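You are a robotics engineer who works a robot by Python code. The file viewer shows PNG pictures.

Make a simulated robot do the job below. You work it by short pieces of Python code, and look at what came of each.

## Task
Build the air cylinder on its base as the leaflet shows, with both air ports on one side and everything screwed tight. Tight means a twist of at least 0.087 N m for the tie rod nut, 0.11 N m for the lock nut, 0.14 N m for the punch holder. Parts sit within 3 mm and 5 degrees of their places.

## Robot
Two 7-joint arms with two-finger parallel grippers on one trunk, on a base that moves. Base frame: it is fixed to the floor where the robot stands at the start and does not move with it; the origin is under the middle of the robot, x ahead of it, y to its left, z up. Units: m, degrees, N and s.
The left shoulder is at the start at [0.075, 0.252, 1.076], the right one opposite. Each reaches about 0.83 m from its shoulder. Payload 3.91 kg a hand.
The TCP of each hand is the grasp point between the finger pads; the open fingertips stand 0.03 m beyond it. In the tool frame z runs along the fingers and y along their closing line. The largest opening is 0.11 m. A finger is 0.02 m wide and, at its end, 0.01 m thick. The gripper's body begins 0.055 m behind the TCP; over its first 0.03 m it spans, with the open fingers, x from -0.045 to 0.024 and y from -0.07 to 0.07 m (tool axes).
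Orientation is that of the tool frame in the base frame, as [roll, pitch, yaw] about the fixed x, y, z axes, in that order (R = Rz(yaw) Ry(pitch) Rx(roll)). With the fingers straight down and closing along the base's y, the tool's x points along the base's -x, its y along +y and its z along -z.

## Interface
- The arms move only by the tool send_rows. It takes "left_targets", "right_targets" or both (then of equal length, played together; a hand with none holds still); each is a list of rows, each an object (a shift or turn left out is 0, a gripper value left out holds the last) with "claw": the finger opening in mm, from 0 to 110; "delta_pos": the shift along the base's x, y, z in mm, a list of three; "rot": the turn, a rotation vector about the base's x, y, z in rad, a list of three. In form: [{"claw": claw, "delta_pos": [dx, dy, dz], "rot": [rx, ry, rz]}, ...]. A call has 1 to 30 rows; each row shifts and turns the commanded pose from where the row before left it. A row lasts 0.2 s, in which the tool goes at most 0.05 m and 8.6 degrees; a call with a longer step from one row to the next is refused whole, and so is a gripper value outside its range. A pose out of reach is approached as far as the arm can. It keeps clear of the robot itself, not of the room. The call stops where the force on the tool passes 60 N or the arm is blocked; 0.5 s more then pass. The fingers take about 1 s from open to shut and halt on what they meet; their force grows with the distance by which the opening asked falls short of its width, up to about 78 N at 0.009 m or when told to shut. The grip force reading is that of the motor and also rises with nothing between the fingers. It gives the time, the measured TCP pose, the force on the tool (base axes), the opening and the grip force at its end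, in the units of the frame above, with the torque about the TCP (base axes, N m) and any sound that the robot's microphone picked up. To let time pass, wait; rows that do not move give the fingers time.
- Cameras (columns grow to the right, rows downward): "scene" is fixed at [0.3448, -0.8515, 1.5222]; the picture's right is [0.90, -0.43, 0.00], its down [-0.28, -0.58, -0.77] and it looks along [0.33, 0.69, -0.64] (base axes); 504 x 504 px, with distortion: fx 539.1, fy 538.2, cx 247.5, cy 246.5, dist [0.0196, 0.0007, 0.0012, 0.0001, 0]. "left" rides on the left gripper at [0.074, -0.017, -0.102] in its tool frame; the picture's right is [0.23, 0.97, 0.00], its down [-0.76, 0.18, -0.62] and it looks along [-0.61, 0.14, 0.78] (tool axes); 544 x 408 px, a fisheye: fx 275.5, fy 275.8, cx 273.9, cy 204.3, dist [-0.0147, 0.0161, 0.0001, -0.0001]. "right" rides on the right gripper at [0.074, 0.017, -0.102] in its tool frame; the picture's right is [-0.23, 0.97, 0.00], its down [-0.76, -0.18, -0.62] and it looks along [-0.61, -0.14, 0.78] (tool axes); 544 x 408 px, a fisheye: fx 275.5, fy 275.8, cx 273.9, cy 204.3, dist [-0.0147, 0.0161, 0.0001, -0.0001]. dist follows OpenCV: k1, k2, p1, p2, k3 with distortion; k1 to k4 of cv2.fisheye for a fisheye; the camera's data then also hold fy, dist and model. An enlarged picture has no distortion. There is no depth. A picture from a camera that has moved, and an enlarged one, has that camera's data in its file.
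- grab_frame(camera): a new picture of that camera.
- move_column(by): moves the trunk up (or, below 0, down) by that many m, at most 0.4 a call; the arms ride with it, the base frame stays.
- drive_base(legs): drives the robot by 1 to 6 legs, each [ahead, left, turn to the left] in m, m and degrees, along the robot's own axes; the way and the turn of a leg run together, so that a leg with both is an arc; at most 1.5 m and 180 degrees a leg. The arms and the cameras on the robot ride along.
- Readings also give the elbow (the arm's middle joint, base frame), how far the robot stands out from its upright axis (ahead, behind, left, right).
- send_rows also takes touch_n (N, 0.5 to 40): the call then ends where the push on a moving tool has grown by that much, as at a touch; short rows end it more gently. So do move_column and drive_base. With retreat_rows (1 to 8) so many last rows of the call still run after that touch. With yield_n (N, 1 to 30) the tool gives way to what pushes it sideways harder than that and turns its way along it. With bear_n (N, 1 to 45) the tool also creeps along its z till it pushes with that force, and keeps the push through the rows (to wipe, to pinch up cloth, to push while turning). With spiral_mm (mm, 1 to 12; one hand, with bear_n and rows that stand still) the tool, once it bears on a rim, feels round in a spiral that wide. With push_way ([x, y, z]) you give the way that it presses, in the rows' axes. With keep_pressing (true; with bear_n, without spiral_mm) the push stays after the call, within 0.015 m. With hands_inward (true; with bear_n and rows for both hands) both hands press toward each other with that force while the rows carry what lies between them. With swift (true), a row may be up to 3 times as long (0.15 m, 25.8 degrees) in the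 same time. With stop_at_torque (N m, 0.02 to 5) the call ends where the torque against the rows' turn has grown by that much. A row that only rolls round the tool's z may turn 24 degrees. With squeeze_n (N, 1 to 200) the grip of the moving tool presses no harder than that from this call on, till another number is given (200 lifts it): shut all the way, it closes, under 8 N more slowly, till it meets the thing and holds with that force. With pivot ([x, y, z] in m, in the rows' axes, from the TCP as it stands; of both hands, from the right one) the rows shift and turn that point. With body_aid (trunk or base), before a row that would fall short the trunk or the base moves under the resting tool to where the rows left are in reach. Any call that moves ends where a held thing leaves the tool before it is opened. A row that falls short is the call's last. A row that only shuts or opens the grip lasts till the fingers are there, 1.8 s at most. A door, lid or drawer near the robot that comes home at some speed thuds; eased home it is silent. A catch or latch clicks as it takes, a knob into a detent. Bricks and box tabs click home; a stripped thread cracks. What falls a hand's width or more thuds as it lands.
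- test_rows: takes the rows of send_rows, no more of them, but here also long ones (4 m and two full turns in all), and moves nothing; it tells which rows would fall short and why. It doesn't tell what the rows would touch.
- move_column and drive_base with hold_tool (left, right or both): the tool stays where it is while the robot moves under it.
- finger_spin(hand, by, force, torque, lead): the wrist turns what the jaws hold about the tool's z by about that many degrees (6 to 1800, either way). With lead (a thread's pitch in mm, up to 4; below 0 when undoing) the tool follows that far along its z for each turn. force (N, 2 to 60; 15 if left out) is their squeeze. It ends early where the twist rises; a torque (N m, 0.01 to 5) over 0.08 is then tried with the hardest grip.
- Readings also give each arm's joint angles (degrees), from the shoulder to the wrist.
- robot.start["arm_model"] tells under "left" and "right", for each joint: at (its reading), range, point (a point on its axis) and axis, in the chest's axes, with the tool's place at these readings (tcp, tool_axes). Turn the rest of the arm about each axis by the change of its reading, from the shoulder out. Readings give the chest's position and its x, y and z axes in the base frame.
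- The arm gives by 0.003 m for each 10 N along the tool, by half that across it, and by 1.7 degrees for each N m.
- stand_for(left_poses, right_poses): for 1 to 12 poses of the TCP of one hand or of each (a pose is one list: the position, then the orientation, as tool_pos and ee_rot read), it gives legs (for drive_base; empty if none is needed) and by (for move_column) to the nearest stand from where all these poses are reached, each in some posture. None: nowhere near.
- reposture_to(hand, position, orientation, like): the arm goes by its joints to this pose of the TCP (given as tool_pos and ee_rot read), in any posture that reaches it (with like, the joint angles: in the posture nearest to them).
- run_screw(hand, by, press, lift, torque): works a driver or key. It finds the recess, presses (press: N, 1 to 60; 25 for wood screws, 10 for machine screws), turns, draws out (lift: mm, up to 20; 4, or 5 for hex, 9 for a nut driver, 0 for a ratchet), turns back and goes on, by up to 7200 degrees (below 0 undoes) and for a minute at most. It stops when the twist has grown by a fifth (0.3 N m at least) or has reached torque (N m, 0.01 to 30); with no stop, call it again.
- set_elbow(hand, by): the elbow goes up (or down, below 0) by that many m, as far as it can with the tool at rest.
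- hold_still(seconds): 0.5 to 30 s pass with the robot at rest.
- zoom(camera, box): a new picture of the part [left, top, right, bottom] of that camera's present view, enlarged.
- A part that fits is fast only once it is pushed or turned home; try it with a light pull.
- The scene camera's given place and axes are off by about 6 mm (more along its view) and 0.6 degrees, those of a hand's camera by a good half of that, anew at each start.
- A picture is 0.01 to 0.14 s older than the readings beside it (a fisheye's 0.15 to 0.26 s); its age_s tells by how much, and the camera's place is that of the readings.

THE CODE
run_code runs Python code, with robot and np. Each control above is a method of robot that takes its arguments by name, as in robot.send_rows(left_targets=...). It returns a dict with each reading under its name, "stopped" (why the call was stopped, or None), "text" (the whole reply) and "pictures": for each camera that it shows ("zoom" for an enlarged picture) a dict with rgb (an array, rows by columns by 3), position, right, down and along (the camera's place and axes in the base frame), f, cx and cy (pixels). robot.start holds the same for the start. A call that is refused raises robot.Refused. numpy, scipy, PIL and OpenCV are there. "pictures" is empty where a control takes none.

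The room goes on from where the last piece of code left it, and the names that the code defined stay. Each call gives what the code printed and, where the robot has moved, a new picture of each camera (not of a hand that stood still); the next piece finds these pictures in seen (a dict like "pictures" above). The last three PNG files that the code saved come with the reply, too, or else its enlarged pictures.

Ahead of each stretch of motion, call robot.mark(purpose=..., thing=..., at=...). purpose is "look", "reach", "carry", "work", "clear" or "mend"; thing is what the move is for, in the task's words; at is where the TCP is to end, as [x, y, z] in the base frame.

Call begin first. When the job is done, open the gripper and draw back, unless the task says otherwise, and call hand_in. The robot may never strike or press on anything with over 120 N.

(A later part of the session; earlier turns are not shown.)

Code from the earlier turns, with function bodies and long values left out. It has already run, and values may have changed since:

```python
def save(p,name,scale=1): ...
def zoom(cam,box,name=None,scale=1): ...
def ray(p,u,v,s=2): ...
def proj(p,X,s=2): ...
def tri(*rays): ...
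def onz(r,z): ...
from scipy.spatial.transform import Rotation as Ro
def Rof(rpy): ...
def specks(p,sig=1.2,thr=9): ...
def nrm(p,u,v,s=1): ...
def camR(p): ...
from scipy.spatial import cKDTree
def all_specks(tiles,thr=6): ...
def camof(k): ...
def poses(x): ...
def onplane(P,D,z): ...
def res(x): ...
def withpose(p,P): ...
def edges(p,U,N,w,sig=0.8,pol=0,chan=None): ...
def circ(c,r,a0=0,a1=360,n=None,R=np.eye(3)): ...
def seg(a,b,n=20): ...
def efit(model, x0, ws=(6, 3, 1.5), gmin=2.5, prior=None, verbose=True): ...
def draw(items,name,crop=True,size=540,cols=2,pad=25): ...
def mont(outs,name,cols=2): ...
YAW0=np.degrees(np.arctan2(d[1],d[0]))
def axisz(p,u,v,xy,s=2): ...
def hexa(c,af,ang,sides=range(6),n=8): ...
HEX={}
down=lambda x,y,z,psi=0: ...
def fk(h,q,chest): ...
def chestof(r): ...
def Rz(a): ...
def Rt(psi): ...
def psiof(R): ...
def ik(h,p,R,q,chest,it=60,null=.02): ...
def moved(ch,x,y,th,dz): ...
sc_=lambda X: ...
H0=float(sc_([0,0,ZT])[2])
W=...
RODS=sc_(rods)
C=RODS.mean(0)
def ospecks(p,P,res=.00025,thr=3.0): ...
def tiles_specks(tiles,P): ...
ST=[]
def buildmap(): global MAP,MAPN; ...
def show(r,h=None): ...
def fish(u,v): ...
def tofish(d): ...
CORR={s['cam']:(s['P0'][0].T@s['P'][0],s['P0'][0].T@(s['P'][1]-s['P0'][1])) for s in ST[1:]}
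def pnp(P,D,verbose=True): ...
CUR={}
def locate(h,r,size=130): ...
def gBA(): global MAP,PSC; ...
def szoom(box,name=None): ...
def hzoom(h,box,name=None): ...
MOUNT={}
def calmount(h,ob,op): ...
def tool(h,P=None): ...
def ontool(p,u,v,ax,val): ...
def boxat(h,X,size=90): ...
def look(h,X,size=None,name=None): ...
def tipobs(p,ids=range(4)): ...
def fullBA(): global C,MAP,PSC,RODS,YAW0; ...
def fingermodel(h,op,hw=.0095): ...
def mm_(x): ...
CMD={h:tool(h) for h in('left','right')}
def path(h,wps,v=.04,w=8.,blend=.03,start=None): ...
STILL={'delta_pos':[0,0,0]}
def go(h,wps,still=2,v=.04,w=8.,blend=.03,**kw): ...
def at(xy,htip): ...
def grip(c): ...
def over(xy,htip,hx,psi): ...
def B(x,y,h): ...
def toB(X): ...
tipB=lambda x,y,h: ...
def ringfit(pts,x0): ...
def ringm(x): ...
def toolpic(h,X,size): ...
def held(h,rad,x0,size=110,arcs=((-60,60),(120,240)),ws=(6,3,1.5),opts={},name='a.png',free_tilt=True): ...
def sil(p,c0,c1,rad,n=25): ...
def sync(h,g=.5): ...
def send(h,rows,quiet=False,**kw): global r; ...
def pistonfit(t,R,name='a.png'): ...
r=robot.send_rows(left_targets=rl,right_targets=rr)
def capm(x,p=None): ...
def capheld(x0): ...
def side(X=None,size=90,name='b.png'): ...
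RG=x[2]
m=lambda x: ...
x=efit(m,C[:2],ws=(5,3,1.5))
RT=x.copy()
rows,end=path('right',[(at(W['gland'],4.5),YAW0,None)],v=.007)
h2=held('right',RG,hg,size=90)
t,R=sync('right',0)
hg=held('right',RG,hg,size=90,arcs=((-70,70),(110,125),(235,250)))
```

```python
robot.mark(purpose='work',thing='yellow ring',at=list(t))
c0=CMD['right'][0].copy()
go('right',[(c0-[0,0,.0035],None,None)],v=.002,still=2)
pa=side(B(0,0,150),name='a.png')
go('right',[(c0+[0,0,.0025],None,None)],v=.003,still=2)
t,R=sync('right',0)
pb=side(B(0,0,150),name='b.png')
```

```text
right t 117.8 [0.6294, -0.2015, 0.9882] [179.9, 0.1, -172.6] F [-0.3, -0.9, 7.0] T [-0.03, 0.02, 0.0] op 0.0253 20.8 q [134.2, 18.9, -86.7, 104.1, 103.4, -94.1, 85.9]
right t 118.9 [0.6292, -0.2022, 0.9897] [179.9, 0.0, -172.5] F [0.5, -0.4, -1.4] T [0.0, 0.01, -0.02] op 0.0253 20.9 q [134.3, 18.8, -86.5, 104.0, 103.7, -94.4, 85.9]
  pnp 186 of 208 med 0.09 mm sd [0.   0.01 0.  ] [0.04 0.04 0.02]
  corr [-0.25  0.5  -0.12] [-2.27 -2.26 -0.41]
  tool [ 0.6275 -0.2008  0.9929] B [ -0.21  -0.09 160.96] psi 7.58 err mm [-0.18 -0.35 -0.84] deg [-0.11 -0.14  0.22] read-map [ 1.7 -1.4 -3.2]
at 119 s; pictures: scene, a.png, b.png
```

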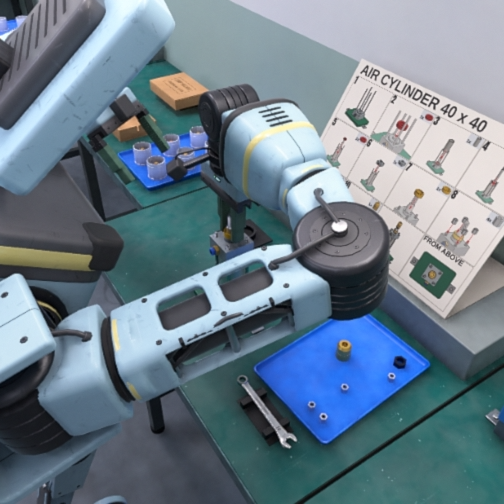

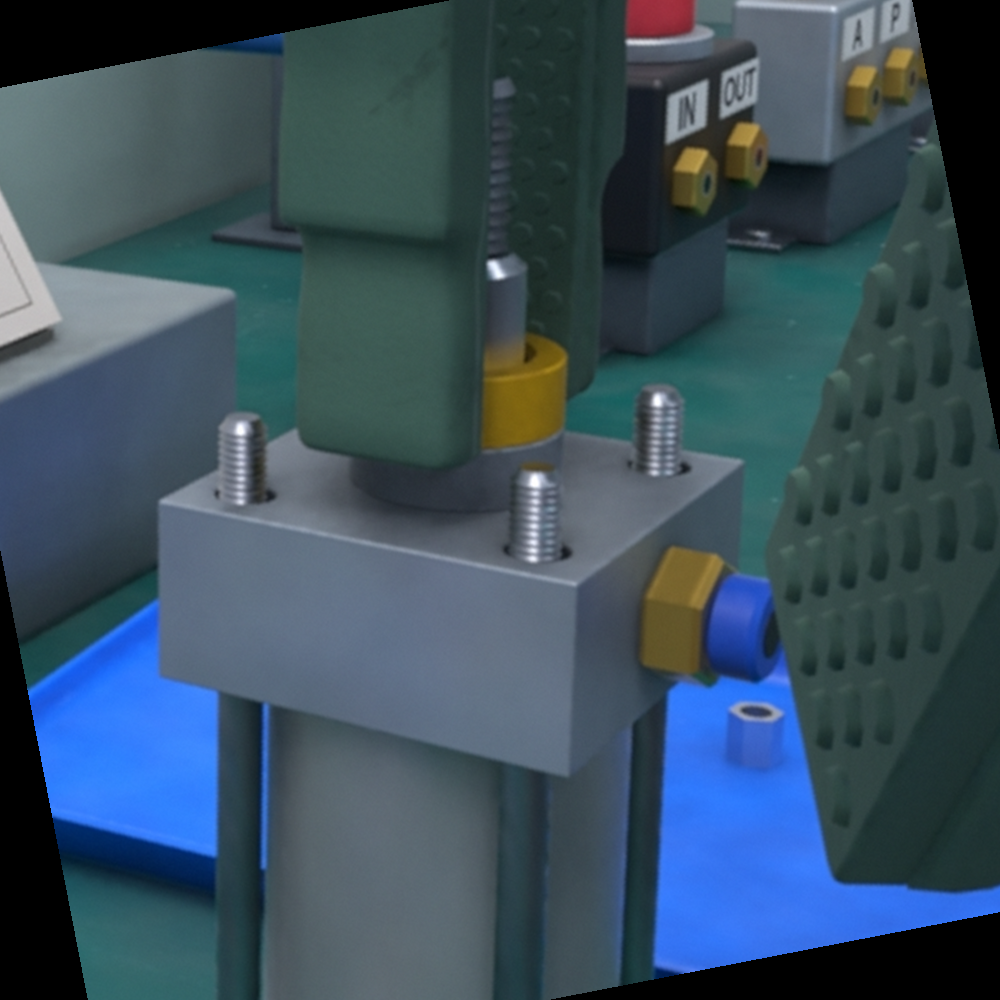

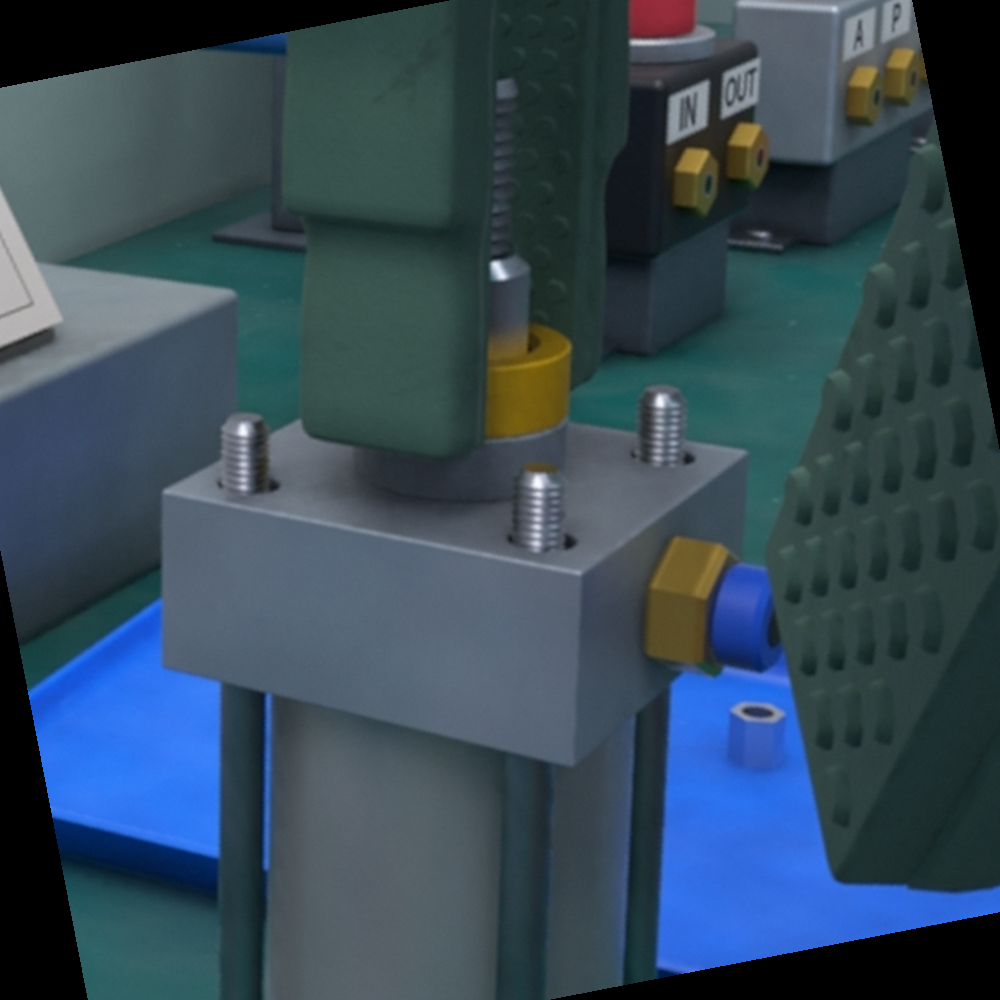

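```python
rows,end=path('right',[(c0-[0,0,.0008],None,None)],v=.003)
send('right',rows+[STILL,grip(36)]);CMD['right']=end
NPSI={k:HEX[k][4]+30 for k in HEX}
def npos(xy,htip,off,psi): return at(xy,htip)-Rt(psi)@np.array([off/1000,0,0])
ps=NPSI['n3']+60;print(ps)
robot.mark(purpose='reach',thing='tie rod nut',at=list(npos(W['n3'],5.5,-4,ps)))
wps=[(at(C,228),YAW0,None),(tipB(25,-130,222),40,24),(npos(W['n3'],85,-4,ps),ps,None),(npos(W['n3'],21,-4,ps),None,None)]
go('right',wps,v=.04,w=8,blend=.02)
t,R=sync('right',.6)
def nutfit(k,af=.01,name='a.png'):
    p=look('right',W[k],90)
    m=lambda x:[(p,hexa([x[0],x[1],W[k][2]],x[2],x[3]),{})]
    x=efit(m,[*W[k][:2],af,HEX[k][4]],ws=(6,3,1.5),gmin=1.2);print(k,(x[:2]-W[k][:2])*1000,x[2:]);draw(m(x),name,size=500,pad=80);W[k][:2]=x[:2];return x
x=nutfit('n3')
q=look('scene',B(0,0,165));m=lambda x:[(q,circ([x[0],x[1],H0+.1673],RG,130,360),{})]
x=efit(m,C[:2],ws=(4,2,1.5));print('gland',toB([*x,H0]));draw(m(x),'b.png',size=700,pad=110)
```

```text
right t 120.2 [0.6294, -0.2016, 0.988] [179.7, -0.4, -172.4] F [-0.7, 0.6, 0.5] T [0.0, -0.01, 0.03] op 0.0358 0.0 q [133.8, 19.0, -86.5, 103.9, 103.6, -94.1, 85.7]
91.3871748560849
right t 123.7 [0.7069, -0.4607, 0.8487] [179.7, -0.2, -88.7] F [-1.7, 0.0, 0.5] T [0.03, -0.03, -0.03] op 0.0239 0.1 q [116.5, 58.4, -89.4, 110.7, 86.3, -87.7, -31.5]
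  pnp 57 of 64 med 0.07 mm sd [0.01 0.02 0.01] [0.08 0.04 0.03]
  corr [-0.18  0.53  0.01] [-1.5  -2.64 -0.38]
  tool [ 0.7052 -0.4612  0.8522] B [  43.52 -268.34   20.23] psi 91.34 err mm [ 0.34 -1.83 -0.77] deg [-0.09  0.25 -0.05] read-map [ 1.7  0.5 -3.5]
   n 48 of 48 med px 0.06
n3 [-0.1091  0.097 ] [0.0101 1.3329]
   n 56 of 57 med px 0.09
gland [-0.5161 -0.3821  0.    ]
at 124 s; pictures: scene, right, a.png, b.png
```

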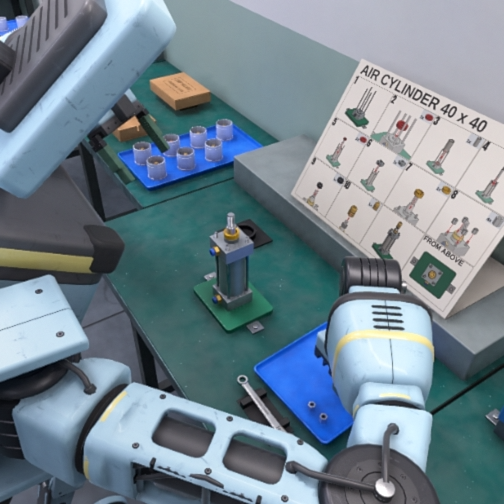

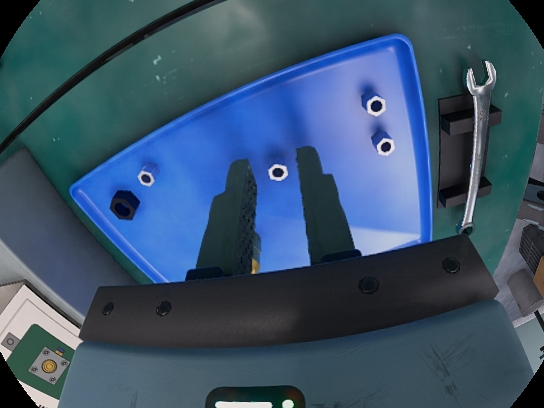

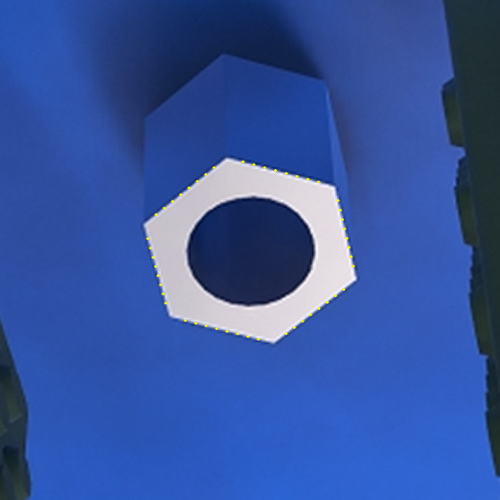

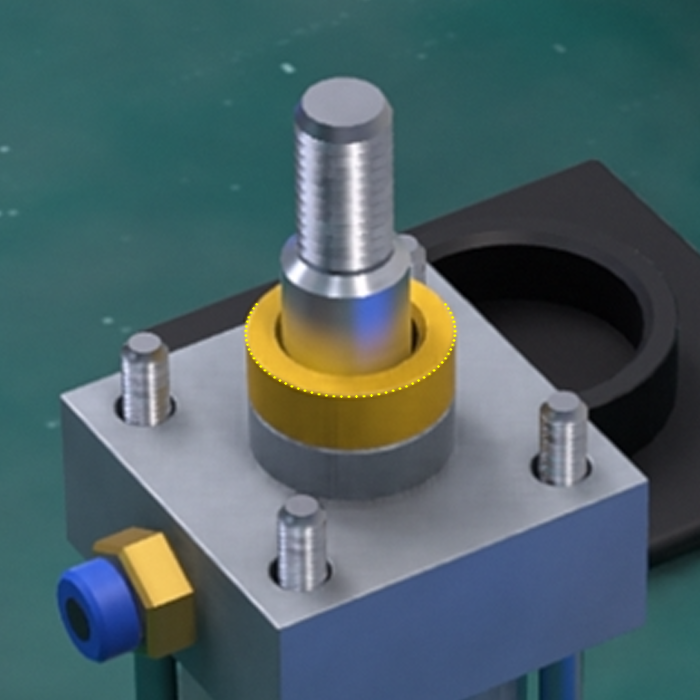

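```python
def nutheld(x0,af=.01008,hole=.0031,name='a.png',sides=(0,1,2,3,4,5),size=90):
    p=toolpic('right',x0[:3],size)
    m=lambda x:[(p,hexa(x[:3],af,x[3],sides),{}),(p,circ(x[:3],x[4]),{})]
    x=efit(m,[*x0[:3],30,hole],ws=(8,4,2,1.5),gmin=1.2,prior=lambda x:(x[2]-x0[2])/.0001)
    print('  nut in tool',(x[:3]*1000).round(2),'ang %.1f hole %.2f'%(x[3]-30,x[4]*1000))
    if name: draw(m(x),name,size=500,pad=80)
    return x
rows,end=path('right',[(npos(W['n3'],5.4,-4,ps),ps,None)],v=.007)
send('right',rows+[STILL,grip(0),STILL,STILL],squeeze_n=20);CMD['right']=end
t,R=sync('right',.3)
x0=R.T@(W['n3']-t);print(x0*1000);x0[1]=0
hn=nutheld(x0,sides=(0,3,4,5))
```

```text
right t 126.3 [0.7064, -0.4602, 0.8353] [179.7, -0.2, -88.7] F [1.1, 0.6, 0.4] T [-0.03, -0.02, -0.03] op 0.0095 13.8 q [114.9, 58.1, -89.9, 110.5, 84.8, -86.2, -31.3]
  pnp 56 of 58 med 0.07 mm sd [0.01 0.02 0.01] [0.06 0.04 0.03]
  corr [-0.27  0.46 -0.02] [-2.88 -2.26 -0.43]
  tool [ 0.705  -0.4598  0.8375] B [  43.49 -266.92    5.56] psi 91.27 err mm [ 0.23 -0.53  0.16] deg [-0.07  0.13 -0.12] read-map [ 1.4 -0.4 -2.2]
[-4.5582  0.1801 20.5414]
   n 117 of 122 med px 0.13
  nut in tool [-4.71  0.01 20.54] ang 0.0 hole 3.34
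at 126 s; pictures: scene, right, a.png
```

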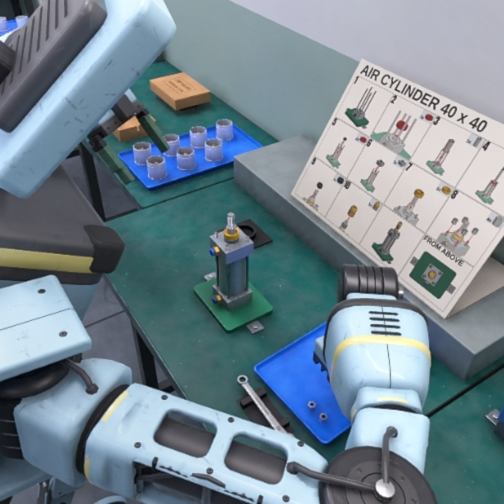

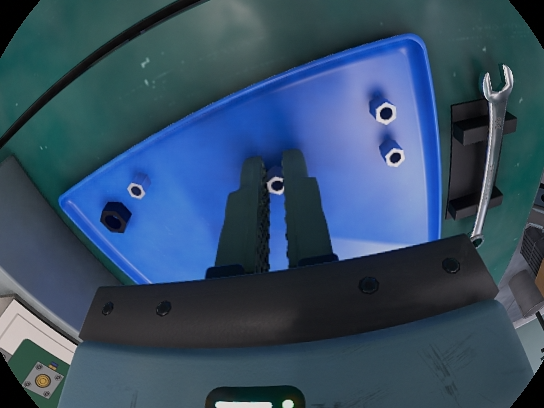

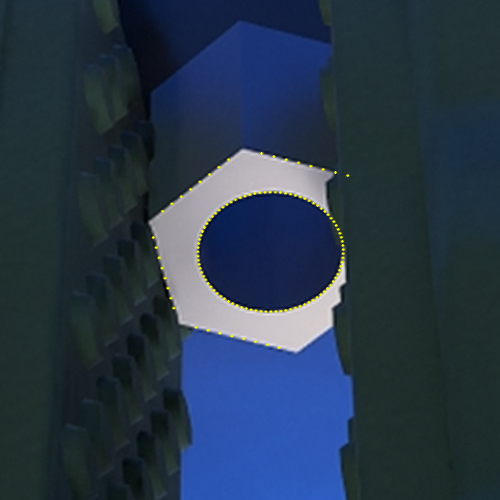

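```python
ROD=RODS[1];PS0=YAW0+45
robot.mark(purpose='carry',thing='tie rod nut',at=list(over(ROD,162,hn,PS0+41)))
go('right',[(npos(W['n3'],50,-4,ps),ps,None)],v=.018,still=0)
h2=nutheld(hn,sides=(0,3,4,5));assert np.linalg.norm(h2[:3]-hn[:3])<.0005 and not r['stopped']
go('right',[(at(W['n3']+[0,.01,0],110),ps,None),(over(ROD+[.008,-.06,0],192,hn,PS0+41),PS0+41,None),(over(ROD,192,hn,PS0+41),None,None),(over(ROD,170,hn,PS0+41),None,None)],v=.028,blend=.04)
t,R=sync('right');hn=nutheld(h2,sides=(0,3,4,5));print('nut bottom-rod',(t+R@(hn[:3]+[0,0,.012])-ROD)*1000)
q=look('scene',ROD,name='c.png');pl=side()
```

```text
right t 127.4 [0.7053, -0.458, 0.8788] [179.8, -0.1, -88.7] F [-0.1, 0.4, 1.5] T [0.02, -0.01, 0.01] op 0.0095 13.8 q [118.5, 58.3, -86.7, 111.2, 88.8, -91.4, -31.1]
   n 117 of 122 med px 0.12
  nut in tool [-4.71 -0.   20.53] ang 0.1 hole 3.34
right t 130.7 [0.6138, -0.2265, 0.9982] [179.8, 0.0, -86.7] F [0.3, 0.4, -0.8] T [0.01, -0.02, 0.04] op 0.0095 13.8 q [131.9, 22.7, -81.6, 109.9, 103.7, -98.3, 3.1]
  pnp 91 of 108 med 0.08 mm sd [0.01 0.01 0.01] [0.08 0.08 0.06]
  corr [-0.23  0.63 -0.15] [-1.65 -1.27 -1.28]
  tool [ 0.6118 -0.2265  1.002 ] B [-19.1  -23.56 170.  ] psi 93.19 err mm [0.2  0.17 0.  ] deg [ 0.05  0.14 -0.17] read-map [ 2.  -0.  -3.8]
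   n 122 of 122 med px 0.12
  nut in tool [-4.73  0.01 20.53] ang 0.2 hole 3.34
nut bottom-rod [0.1203 0.22   7.1015]
at 131 s; pictures: scene, right, a.png, c.png, b.png
```

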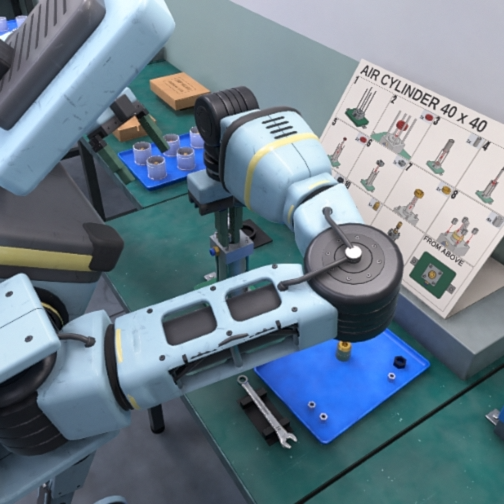

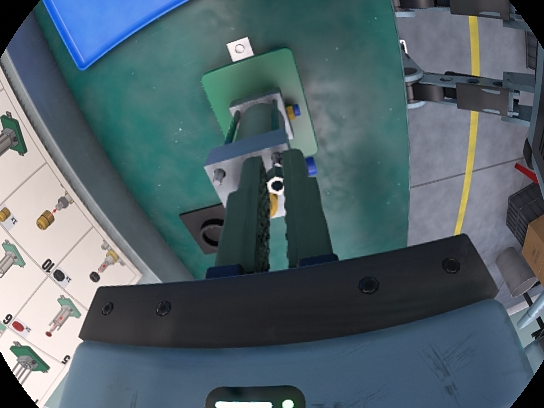

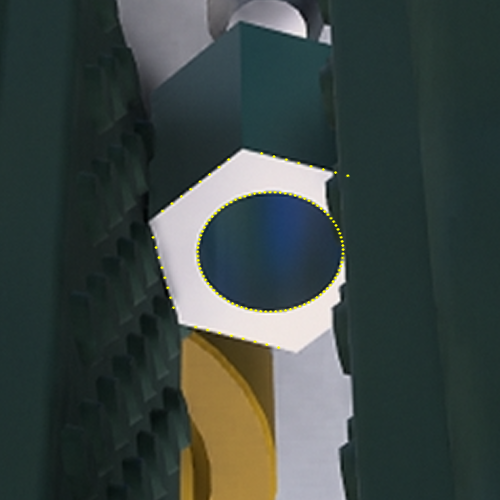

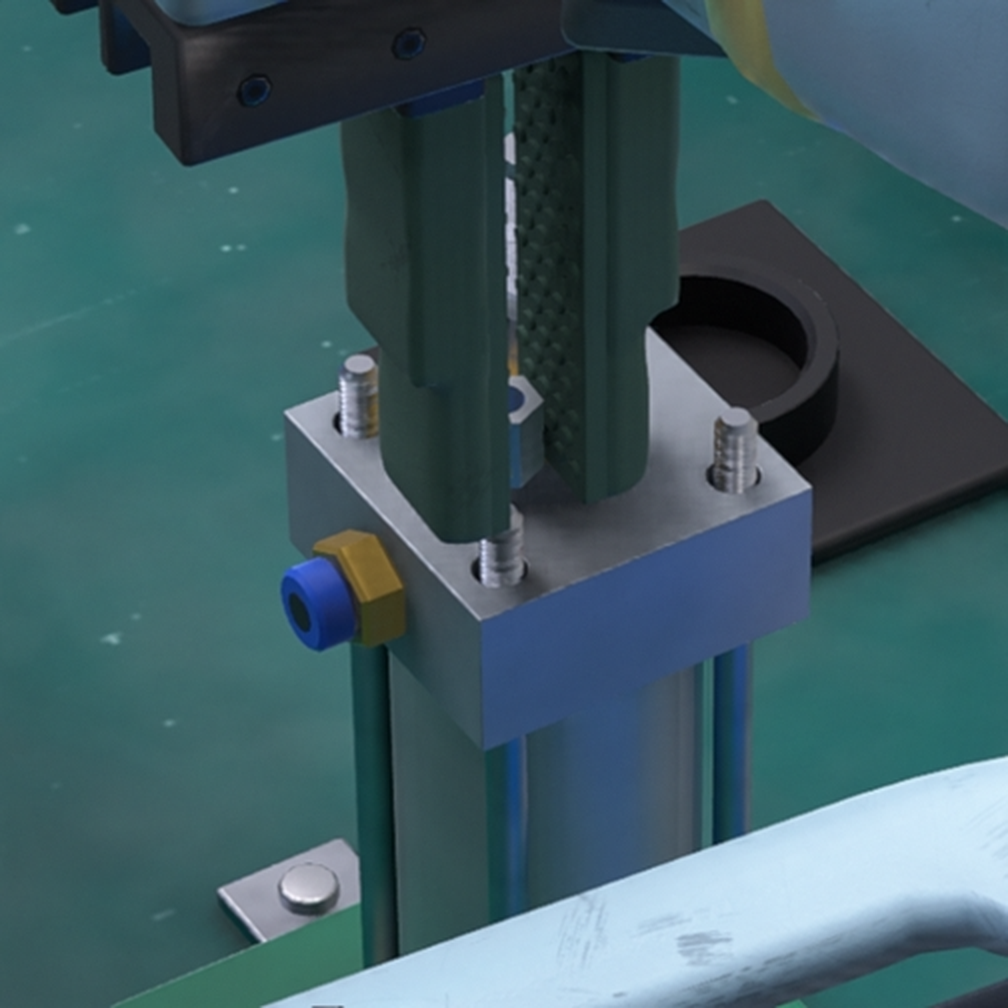

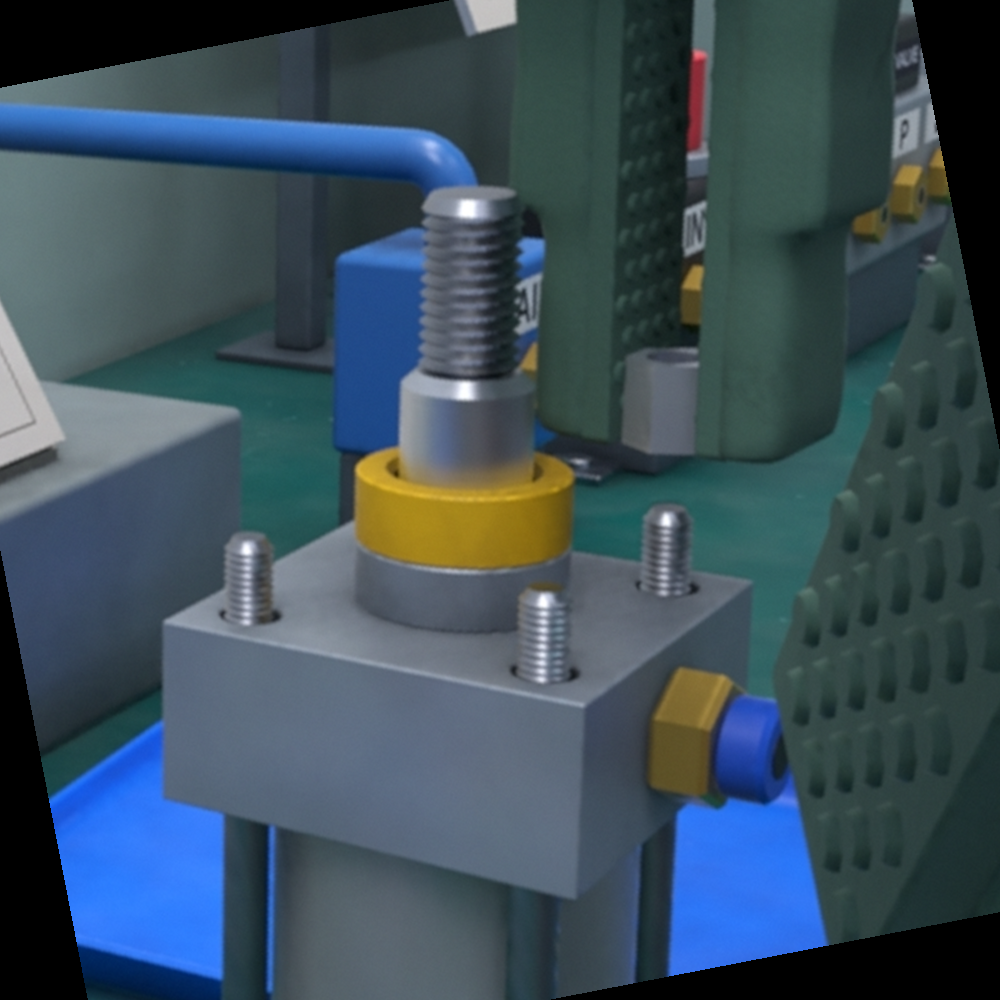

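```python
go('right',[(over(ROD,153.5,hn,PS0+41),PS0+41,None)],v=.002,touch_n=3,still=1)
t,R=sync('right',0);h2=nutheld(hn,sides=(0,3,4,5));print('nut bottom-rod',(t+R@(h2[:3]+[0,0,.012])-ROD)*1000)
pl=side()
```

```text
right t 133.2 [0.6132, -0.226, 0.9839] [-180.0, -0.1, -86.5] F [0.8, 0.1, -0.4] T [0.02, 0.0, 0.0] op 0.0095 13.7 q [130.6, 22.9, -82.4, 110.9, 101.9, -97.4, 3.2]
STOPPED: stopped in row 10 (right hand): the force on the tool changed by as much as was asked; the commanded pose now lies on the row's line, as far along as the tool got
  pnp 84 of 112 med 0.08 mm sd [0.02 0.01 0.01] [0.08 0.08 0.06]
  corr [-0.23  0.46 -0.14] [ 0.28 -2.65 -0.46]
  tool [ 0.6114 -0.2265  0.9876] B [-19.45 -23.55 155.62] psi 93.52 err mm [-0.15  0.15  2.12] deg [-0.06 -0.14  0.17] read-map [ 1.8  0.5 -3.7]
   n 119 of 122 med px 0.13
  nut in tool [-4.76  0.   20.53] ang 0.2 hole 3.32
nut bottom-rod [-0.076   0.1466 -7.2977]
at 133 s; pictures: scene, right, a.png, b.png
```

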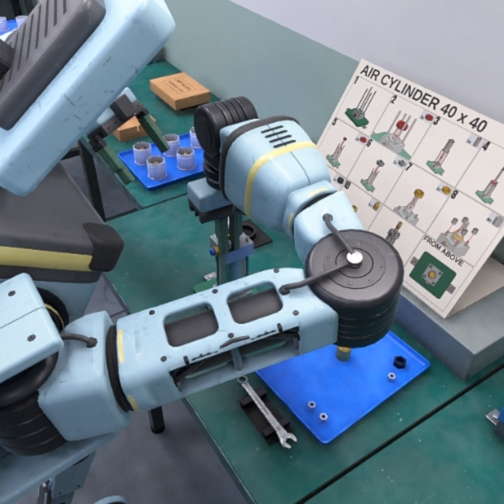

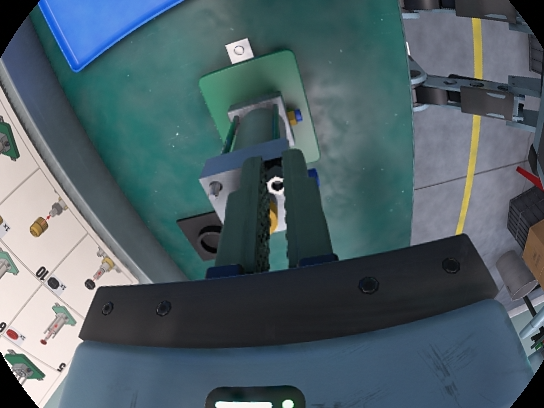

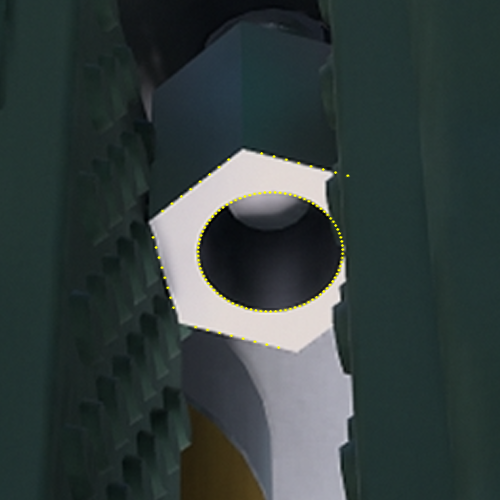

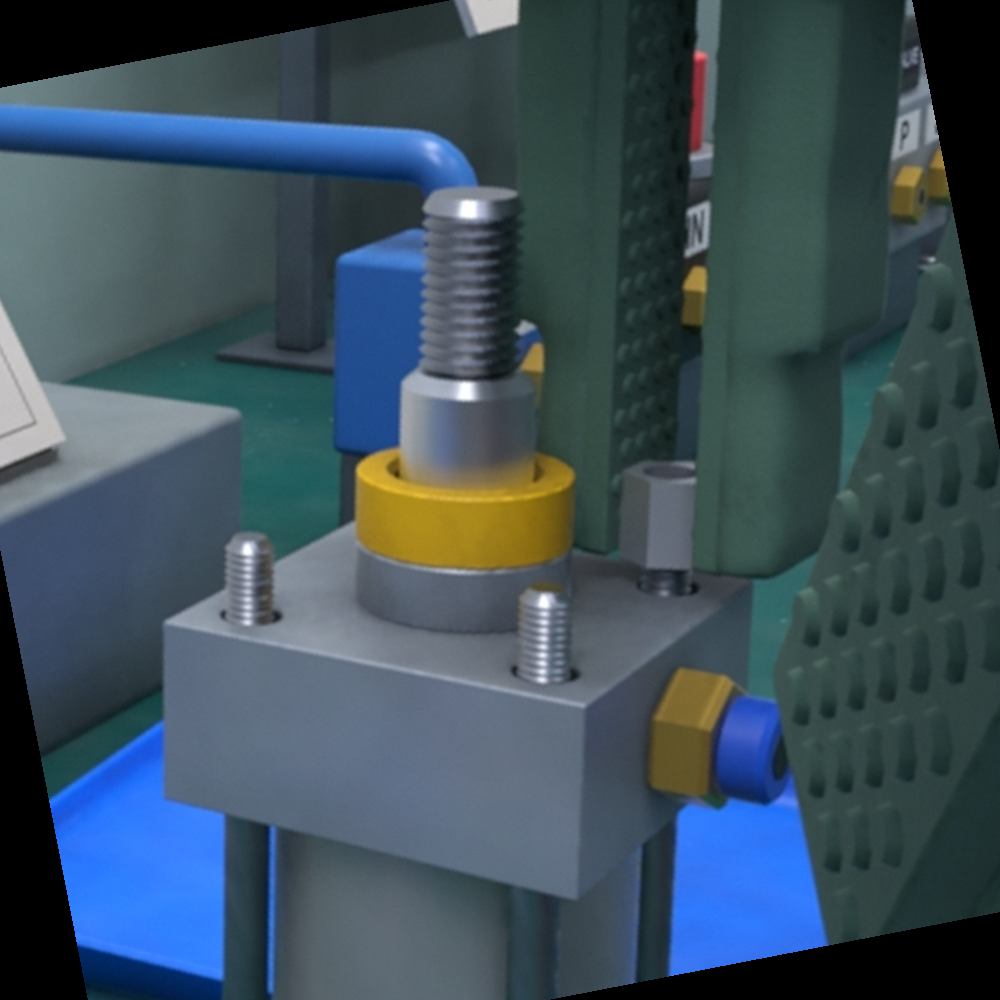

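```python
robot.mark(purpose='work',thing='tie rod nut',at=list(t-[0,0,.003]))
def roll(deg,dz=0,claw=None):
    d={'delta_pos':[0,0,dz],'rot':[0,0,float(np.radians(deg))]}
    if claw is not None: d['claw']=claw
    return d
def sendp(rows,axis,**kw):
    p0,R0=CMD['right'];pv=np.array([axis[0]-p0[0],axis[1]-p0[1],0])
    send('right',rows,pivot=[float(a) for a in pv],**kw)
    a=np.degrees(sum(w.get('rot',[0,0,0])[2] for w in rows));d=sum(np.array(w['delta_pos'],float) for w in rows)/1000
    CMD['right']=(p0+pv+d-Rz(a)@pv,Rz(a)@R0)
rows=[{'delta_pos':[0,0,-.8]}]+[roll(-20.5)]*4+[STILL]*3
try: sendp(rows,ROD,stop_at_torque=.1)
except robot.Refused as e: print('refused',e)
t,R=sync('right',0);h2=nutheld(hn,sides=(0,3,4,5));print('nut bottom-rod',(t+R@(h2[:3]+[0,0,.012])-ROD)*1000)
pl=side()
```

```text
right t 134.9 [0.61, -0.2227, 0.9848] [-179.8, -0.3, -168.7] F [-1.5, -2.4, 0.8] T [-0.02, 0.01, -0.04] op 0.0095 14.0 q [136.0, 22.6, -88.4, 110.9, 105.4, -92.1, 84.9]
  pnp 169 of 203 med 0.08 mm sd [0.   0.01 0.  ] [0.04 0.04 0.02]
  corr [-0.29  0.54 -0.12] [-3.04 -1.9  -0.05]
  tool [ 0.6068 -0.2226  0.9874] B [-23.51 -19.06 155.42] psi 11.33 err mm [0.05 0.14 0.6 ] deg [-0.18  0.04 -0.19] read-map [ 3.2 -0.1 -2.6]
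   n 118 of 122 med px 0.13
  nut in tool [-4.75 -0.02 20.53] ang 0.1 hole 3.33
nut bottom-rod [ 0.1555  0.0942 -7.4997]
at 135 s; pictures: scene, right, a.png, b.png
```

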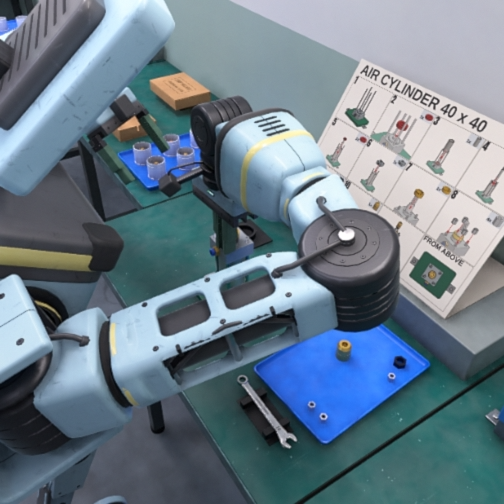

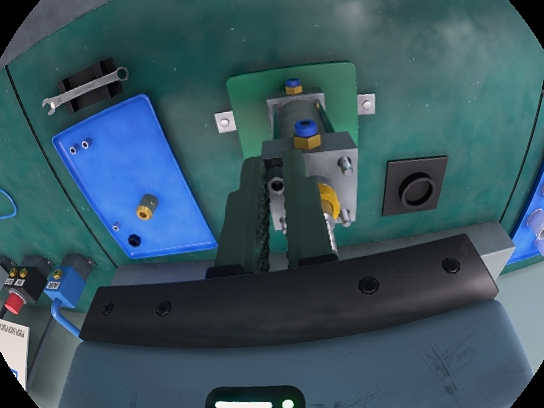

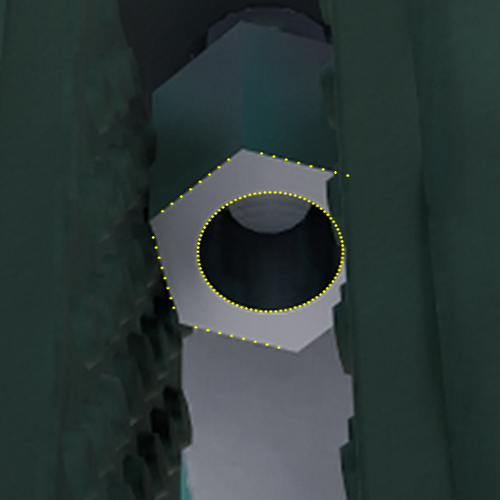

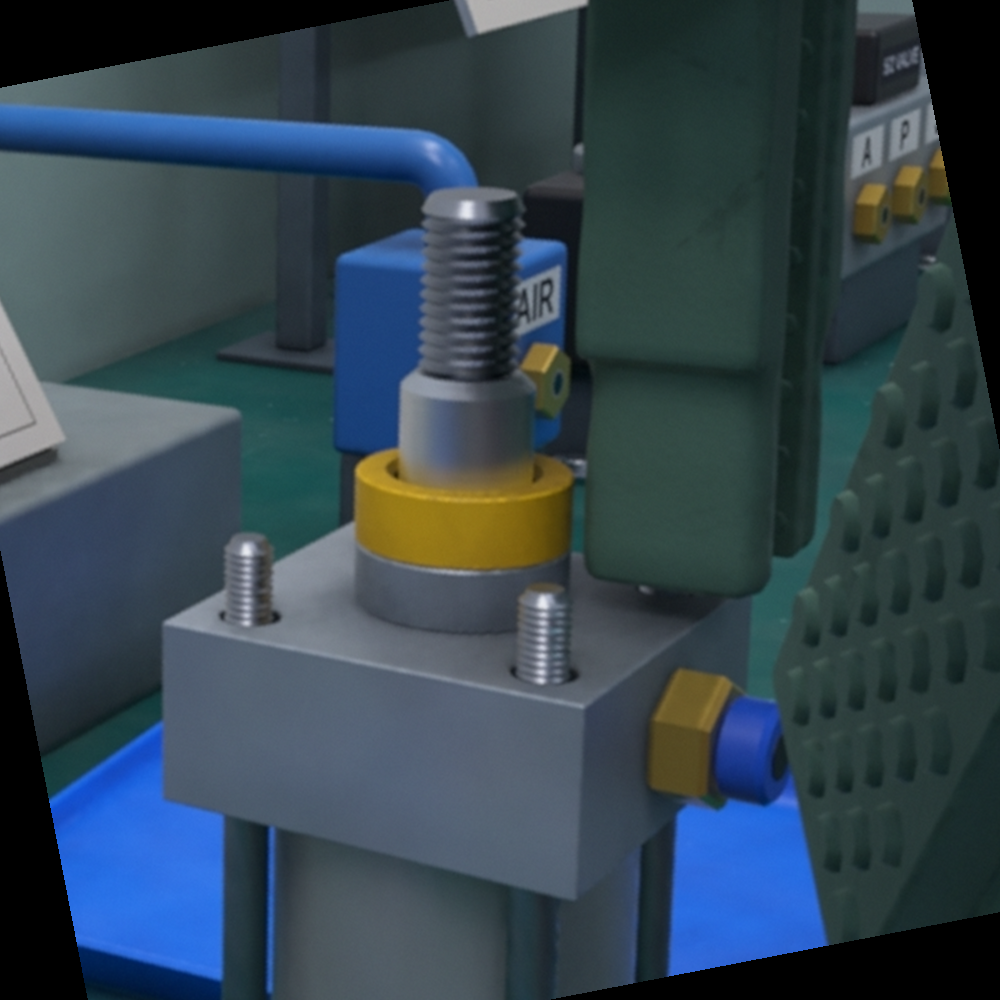

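```python
def wrap(a): return (a+180)%360-180
def swing(psi,axis,off,htip,pre=(),post=(),step=23.,deg=None,**kw):
    p0,R0=CMD['right'];a=wrap(psi-psiof(R0)) if deg is None else deg
    p1=npos(axis,htip,off,psi);M=Rz(a)[:2,:2]
    pv=np.linalg.solve(np.eye(2)-M,p1[:2]-M@p0[:2]);n=int(np.ceil(abs(a)/step));dz=(p1[2]-p0[2])*1000/n
    sendp(list(pre)+[roll(a/n,dz)]*n+list(post),pv,**kw)
def stat(): print('   t',r['time'],'psi %.1f'%wrap(r['right_ee_rot'][2]-180),'F',r['right_contact_force'],'Tz',r['right_ft_torque'][2],'op',r['right_opening'],r['right_grip_force'])
def stroke(axis,ps0,off,htip,half=45,opn=16,tq=.08,dz=.25):
    swing(ps0+half,axis,off,htip,pre=[grip(opn)],post=[grip(0)],quiet=True);stat()
    if r['stopped']: return False
    swing(ps0-half,axis,off,htip-dz,stop_at_torque=tq,quiet=True);stat()
    return not r['stopped']
AX=ROD[:2]+np.array([-.0001,-.0001])
try:
    for i in range(2):
        if not stroke(AX,PS0,-5.5,154.8): break
except robot.Refused as e: print('refused',e)
t,R=sync('right',0)
def nutz(ROD,t,R,h0,ang=30,af=.01008,hole=.00334,name='a.png'):
    X=np.array([ROD[0],ROD[1],H0+h0/1000]);p=look('right',X,90)
    m=lambda x:[(p,circ(X+[0,0,x[0]]+R[:,1]*x[1],hole),{})]
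    x=efit(m,[0,0],ws=(8,4,2,1.5),gmin=1.2);print('  nut top h %.2f side %.2f'%(h0+x[0]*1000,x[1]*1000));draw(m(x),name,size=500,pad=90);return h0+x[0]*1000
nutz(ROD,t,R,164.4)
```

```text
t 137.3 psi 97.5 F [-1.6, 0.7, -0.1] Tz 0.01 op 0.0106 13.5
refused row 1 steps farther than a row can; nothing moved
  pnp 81 of 99 med 0.08 mm sd [0.01 0.01 0.01] [0.07 0.07 0.05]
  corr [-0.17  0.39 -0.09] [-1.74 -2.58 -0.47]
  tool [ 0.6117 -0.2266  0.9873] B [-19.19 -23.6  155.33] psi 97.58 err mm [-0.21  0.97  0.53] deg [0.05 0.07 0.23] read-map [ 1.  -0.1 -2.2]
   n 90 of 90 med px 0.3
  nut top h 165.07 side 0.12
at 137 s; pictures: scene, right, a.png
```

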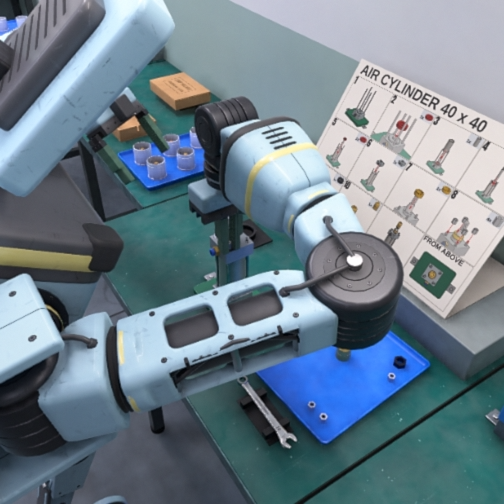

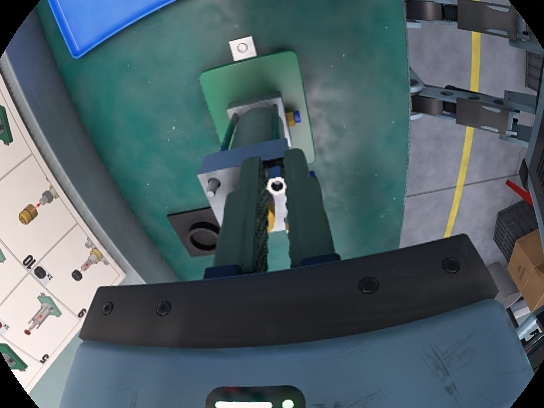

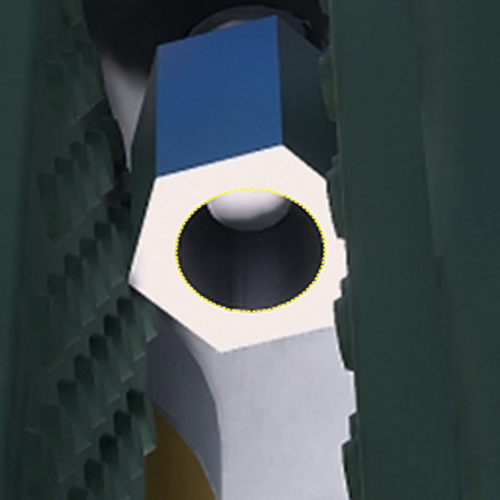

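```python
def swing(psi,axis,off,htip=None,pre=(),post=(),step=23.,deg=None,**kw):
    p0,R0=CMD['right'];a=wrap(psi-psiof(R0)) if deg is None else deg
    p1=npos(axis,htip or 0,off,psi);M=Rz(a)[:2,:2]
    pv=np.linalg.solve(np.eye(2)-M,p1[:2]-M@p0[:2]);n=int(np.ceil(abs(a)/step));dz=(p1[2]-p0[2])*1000 if htip else 0
    sendp(list(pre)+([{'delta_pos':[0,0,float(dz)]}] if abs(dz)>.3 else [])+[roll(a/n)]*n+list(post),pv,**kw)
def stroke(axis,ps0,off,htip=None,half=45,opn=16,tq=.08):
    swing(ps0+half,axis,off,htip,pre=[grip(opn)],post=[grip(0)],quiet=True);stat()
    if r['stopped']: return False
    swing(ps0-half,axis,off,stop_at_torque=tq,quiet=True);stat()
    return not r['stopped']
AX=ROD[:2]+np.array([-.0002,-.0005])
swing(PS0-45,AX,-5.5,stop_at_torque=.08,quiet=True);stat()
for i in range(3):
    if r['stopped'] or not stroke(AX,PS0,-5.5): break
t,R=sync('right',0);nutz(ROD,t,R,163.9)
```

```text
Traceback (most recent call last):
  File "code70", line 13, in <module>
    swing(PS0-45,AX,-5.5,stop_at_torque=.08,quiet=True);stat()
    ~~~~~^^^^^^^^^^^^^^^^^^^^^^^^^^^^^^^^^^^^^^^^^^^^^^
  File "code70", line 6, in swing
    sendp(list(pre)+([{'delta_pos':[0,0,float(dz)]}] if abs(dz)>.3 else [])+[roll(a/n)]*n+list(post),pv,**kw)
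    ~~~~~^^^^^^^^^^^^^^^^^^^^^^^^^^^^^^^^^^^^^^^^^^^^^^^^^^^^^^^^^^^^^^^^^^^^^^^^^^^^^^^^^^^^^^^^^^^^^^^^^^^^
  File "code68", line 9, in sendp
    send('right',rows,pivot=[float(a) for a in pv],**kw)
    ~~~~^^^^^^^^^^^^^^^^^^^^^^^^^^^^^^^^^^^^^^^^^^^^^^^^
  File "code43", line 9, in send
    r=robot.send_rows(**{h+'_targets':rows},**kw);LOG.append({k:v for k,v in r.items() if k!='pictures'})
Refused: row 1 steps farther than a row can; nothing moved
at 137 s; pictures: scene
```

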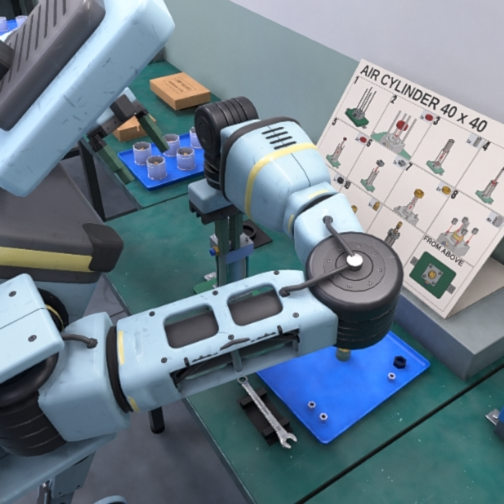

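```python
def swing(psi,axis,off,htip=None,pre=(),post=(),step=23.,deg=None,**kw):
    p0,R0=CMD['right'];a=wrap(psi-psiof(R0)) if deg is None else deg
    p1=npos(axis,htip or 0,off,psi);M=Rz(a)[:2,:2]
    pv=np.linalg.solve(np.eye(2)-M,p1[:2]-M@p0[:2]);dz=(p1[2]-p0[2])*1000 if htip else 0
    n=int(np.ceil(max(abs(a)/step,np.hypot(np.radians(abs(a))*np.linalg.norm(pv-p0[:2])*1000,dz)/1.88)))
    sendp(list(pre)+[roll(a/n,float(dz/n))]*n+list(post),pv,**kw)
swing(PS0-45,AX,-5.5,stop_at_torque=.08,quiet=True);stat()
for i in range(3):
    if r['stopped'] or not stroke(AX,PS0,-5.5): break
t,R=sync('right',0);nutz(ROD,t,R,163.9)
```

```text
t 138.9 psi 7.1 F [2.3, 0.4, 1.5] Tz 0.0 op 0.0106 12.8
   t 141.4 psi 97.4 F [0.3, -1.1, 0.2] Tz 0.01 op 0.0092 37.5
   t 142.9 psi 7.3 F [-0.2, 0.0, 0.2] Tz 0.03 op 0.0092 37.0
   t 145.8 psi 97.5 F [0.2, -0.7, 0.0] Tz 0.02 op 0.0104 32.7
   t 147.2 psi 7.1 F [-0.1, -0.6, -0.5] Tz 0.0 op 0.0104 32.9
   t 150.0 psi 97.6 F [-1.1, 0.2, -0.6] Tz 0.0 op 0.0091 34.1
   t 151.4 psi 7.1 F [-2.3, -1.9, -0.2] Tz 0.01 op 0.0091 34.0
  pnp 2 of 213 med 0.00 mm sd [0.25 0.3  0.06] [1.53 1.79 0.91]
  corr [-0.17  0.42  0.01] [2.78 1.44 0.93]
  tool [ 0.6094 -0.2189  0.9876] B [-20.46 -15.67 155.6 ] psi 7.00 err mm [3.78 4.32 0.8 ] deg [-0.33  0.14 -0.35] read-map [-2.4 -3.4 -3.2]
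   n 56 of 90 med px 0.97
  nut top h 163.68 side 0.07
at 151 s; pictures: scene, right, a.png
```

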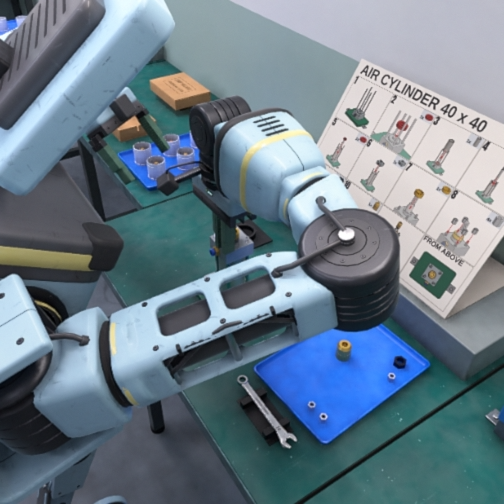

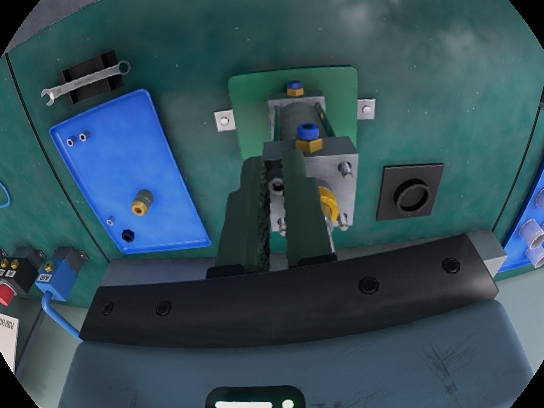

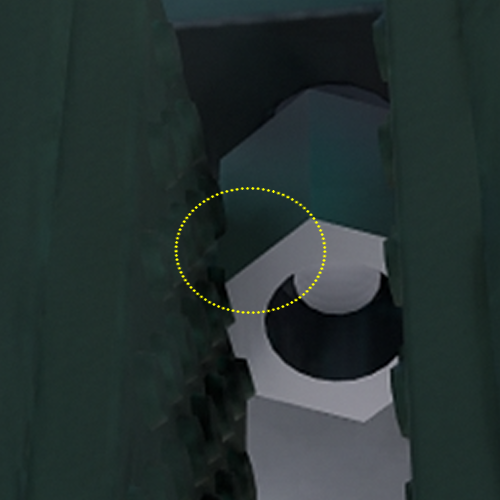

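```python
ST.pop()
for h in('left','right'):
    ss=[s for s in ST if s['cam']==h][-12:]
    CORR[h]=(Ro.from_matrix([s['P0'][0].T@s['P'][0] for s in ss]).mean().as_matrix(),np.mean([s['P0'][0].T@(s['P'][1]-s['P0'][1]) for s in ss],0))
def locate(h,r,size=130):
    p=robot.grab_frame(camera=h)['pictures'][h];Pn=(camR(p),np.array(p['position']))
    Pr=(Pn[0]@CORR[h][0],Pn[1]+Pn[0]@CORR[h][1]);Pc=(CMD[h][1]@MOUNT[h][0],CMD[h][0]+CMD[h][1]@MOUNT[h][1])
    near=np.linalg.norm(Pr[1]-Pc[1])<.004 and not r['stopped']
    P=Pc if near else Pr;tiles=[]
    for y in (0,125):
        for x in (20,145,270,395):
            y2=y+(20 if y and (x<200)==(h=='right') else 0)
            uu,vv=np.meshgrid(np.linspace(x,x+size,6),np.linspace(y2,y2+size,6));D=fish(uu.ravel(),vv.ravel());X=onplane(P,D,H0)
            ok=((D@P[0].T)[:,2]<-.2)&(X[:,0]>.432-.13*X[:,1])&(X[:,0]<.83-.15*X[:,1])&(X[:,1]>-.55)&(X[:,1]<.15)
            if ok.mean()>.15: tiles.append(zoom(h,[x,y2,x+size,y2+size]))
    D,w=tiles_specks(tiles,P);tree=cKDTree(MAP);rng=np.random.default_rng(0)
    for k in range(30):
        Pi=P if k==0 else (Ro.from_rotvec(rng.normal(0,.004,3)).as_matrix()@P[0],P[1]+rng.normal(0,.0015,3))
        Pf=pnp(Pi,D,verbose=False);n=(tree.query(onplane(Pf,D,H0))[0]<.0004).sum()
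        if n>.35*len(D): break
    else: raise RuntimeError('pnp failed')
    print('  pnp',n,'of',len(D),'try',k)
    s=dict(cam=h,P=Pf,D=D,w=w,P0=Pn,r={k:v for k,v in r.items() if k!='pictures'});ST.append(s);CUR[h]=s;return s
t,R=sync('right',0)
def nutz(ROD,h0,name='a.png',hole=.00334):
    X=np.array([ROD[0],ROD[1],H0+h0/1000]);p=look('right',X,90);R=tool('right')[1]
    m0=lambda x:[(p,circ(X+[x[0],x[1],0],hole),{})]
    x=efit(m0,[0,0],ws=(12,6,3,1.5),gmin=1.2,verbose=False)
    o=p['position'];c=X+[x[0],x[1],0];az=np.degrees(np.arctan2(*(c-o)[1::-1]))
    def m(y):
        cc=o+(c-o)*(ROD[2]+y[0]-o[2])/(c-o)[2]
        return [(p,circ([cc[0],cc[1],ROD[2]],.002,az-55,az+55),{'pol':-1})]
    y=efit(m,[X[2]-ROD[2]],ws=(8,4,1.5),gmin=1.0,verbose=False);h=(ROD[2]+y[0]-H0)*1000
    cc=o+(c-o)*(ROD[2]+y[0]-o[2])/(c-o)[2]
    best=None
    for a in(0,15,30,45):
        mh=lambda z:[(p,hexa(cc,.01008,z[0]),{})];z=efit(mh,[a],ws=(4,2,1),gmin=2,verbose=False);sc=efit.E[0][2].sum()
        if best is None or sc>best[0]: best=(sc,z[0])
    print('  nut top h %.2f  off'%h,((cc-ROD)[:2]*1000).round(2),'flats at %.1f'%(best[1]%60));draw(m0(x)+m(y)+mh([best[1]]),name,size=500,pad=60);return h,best[1]%60
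nutz(ROD,163.9)
```

```text
Traceback (most recent call last):
  File "code72", line 25, in <module>
    t,R=sync('right',0)
        ~~~~^^^^^^^^^^^
  File "code43", line 3, in sync
    locate(h,r);t,R=tool(h);e=(t-CMD[h][0]);er=Ro.from_matrix(R@CMD[h][1].T).as_rotvec()
    ~~~~~~^^^^^
  File "code72", line 22, in locate
    else: raise RuntimeError('pnp failed')
          ^^^^^^^^^^^^^^^^^^^^^^^^^^^^^^^^
RuntimeError: pnp failed
at 151 s; pictures: 664_zoom.png, 665_zoom.png, 666_zoom.png
```

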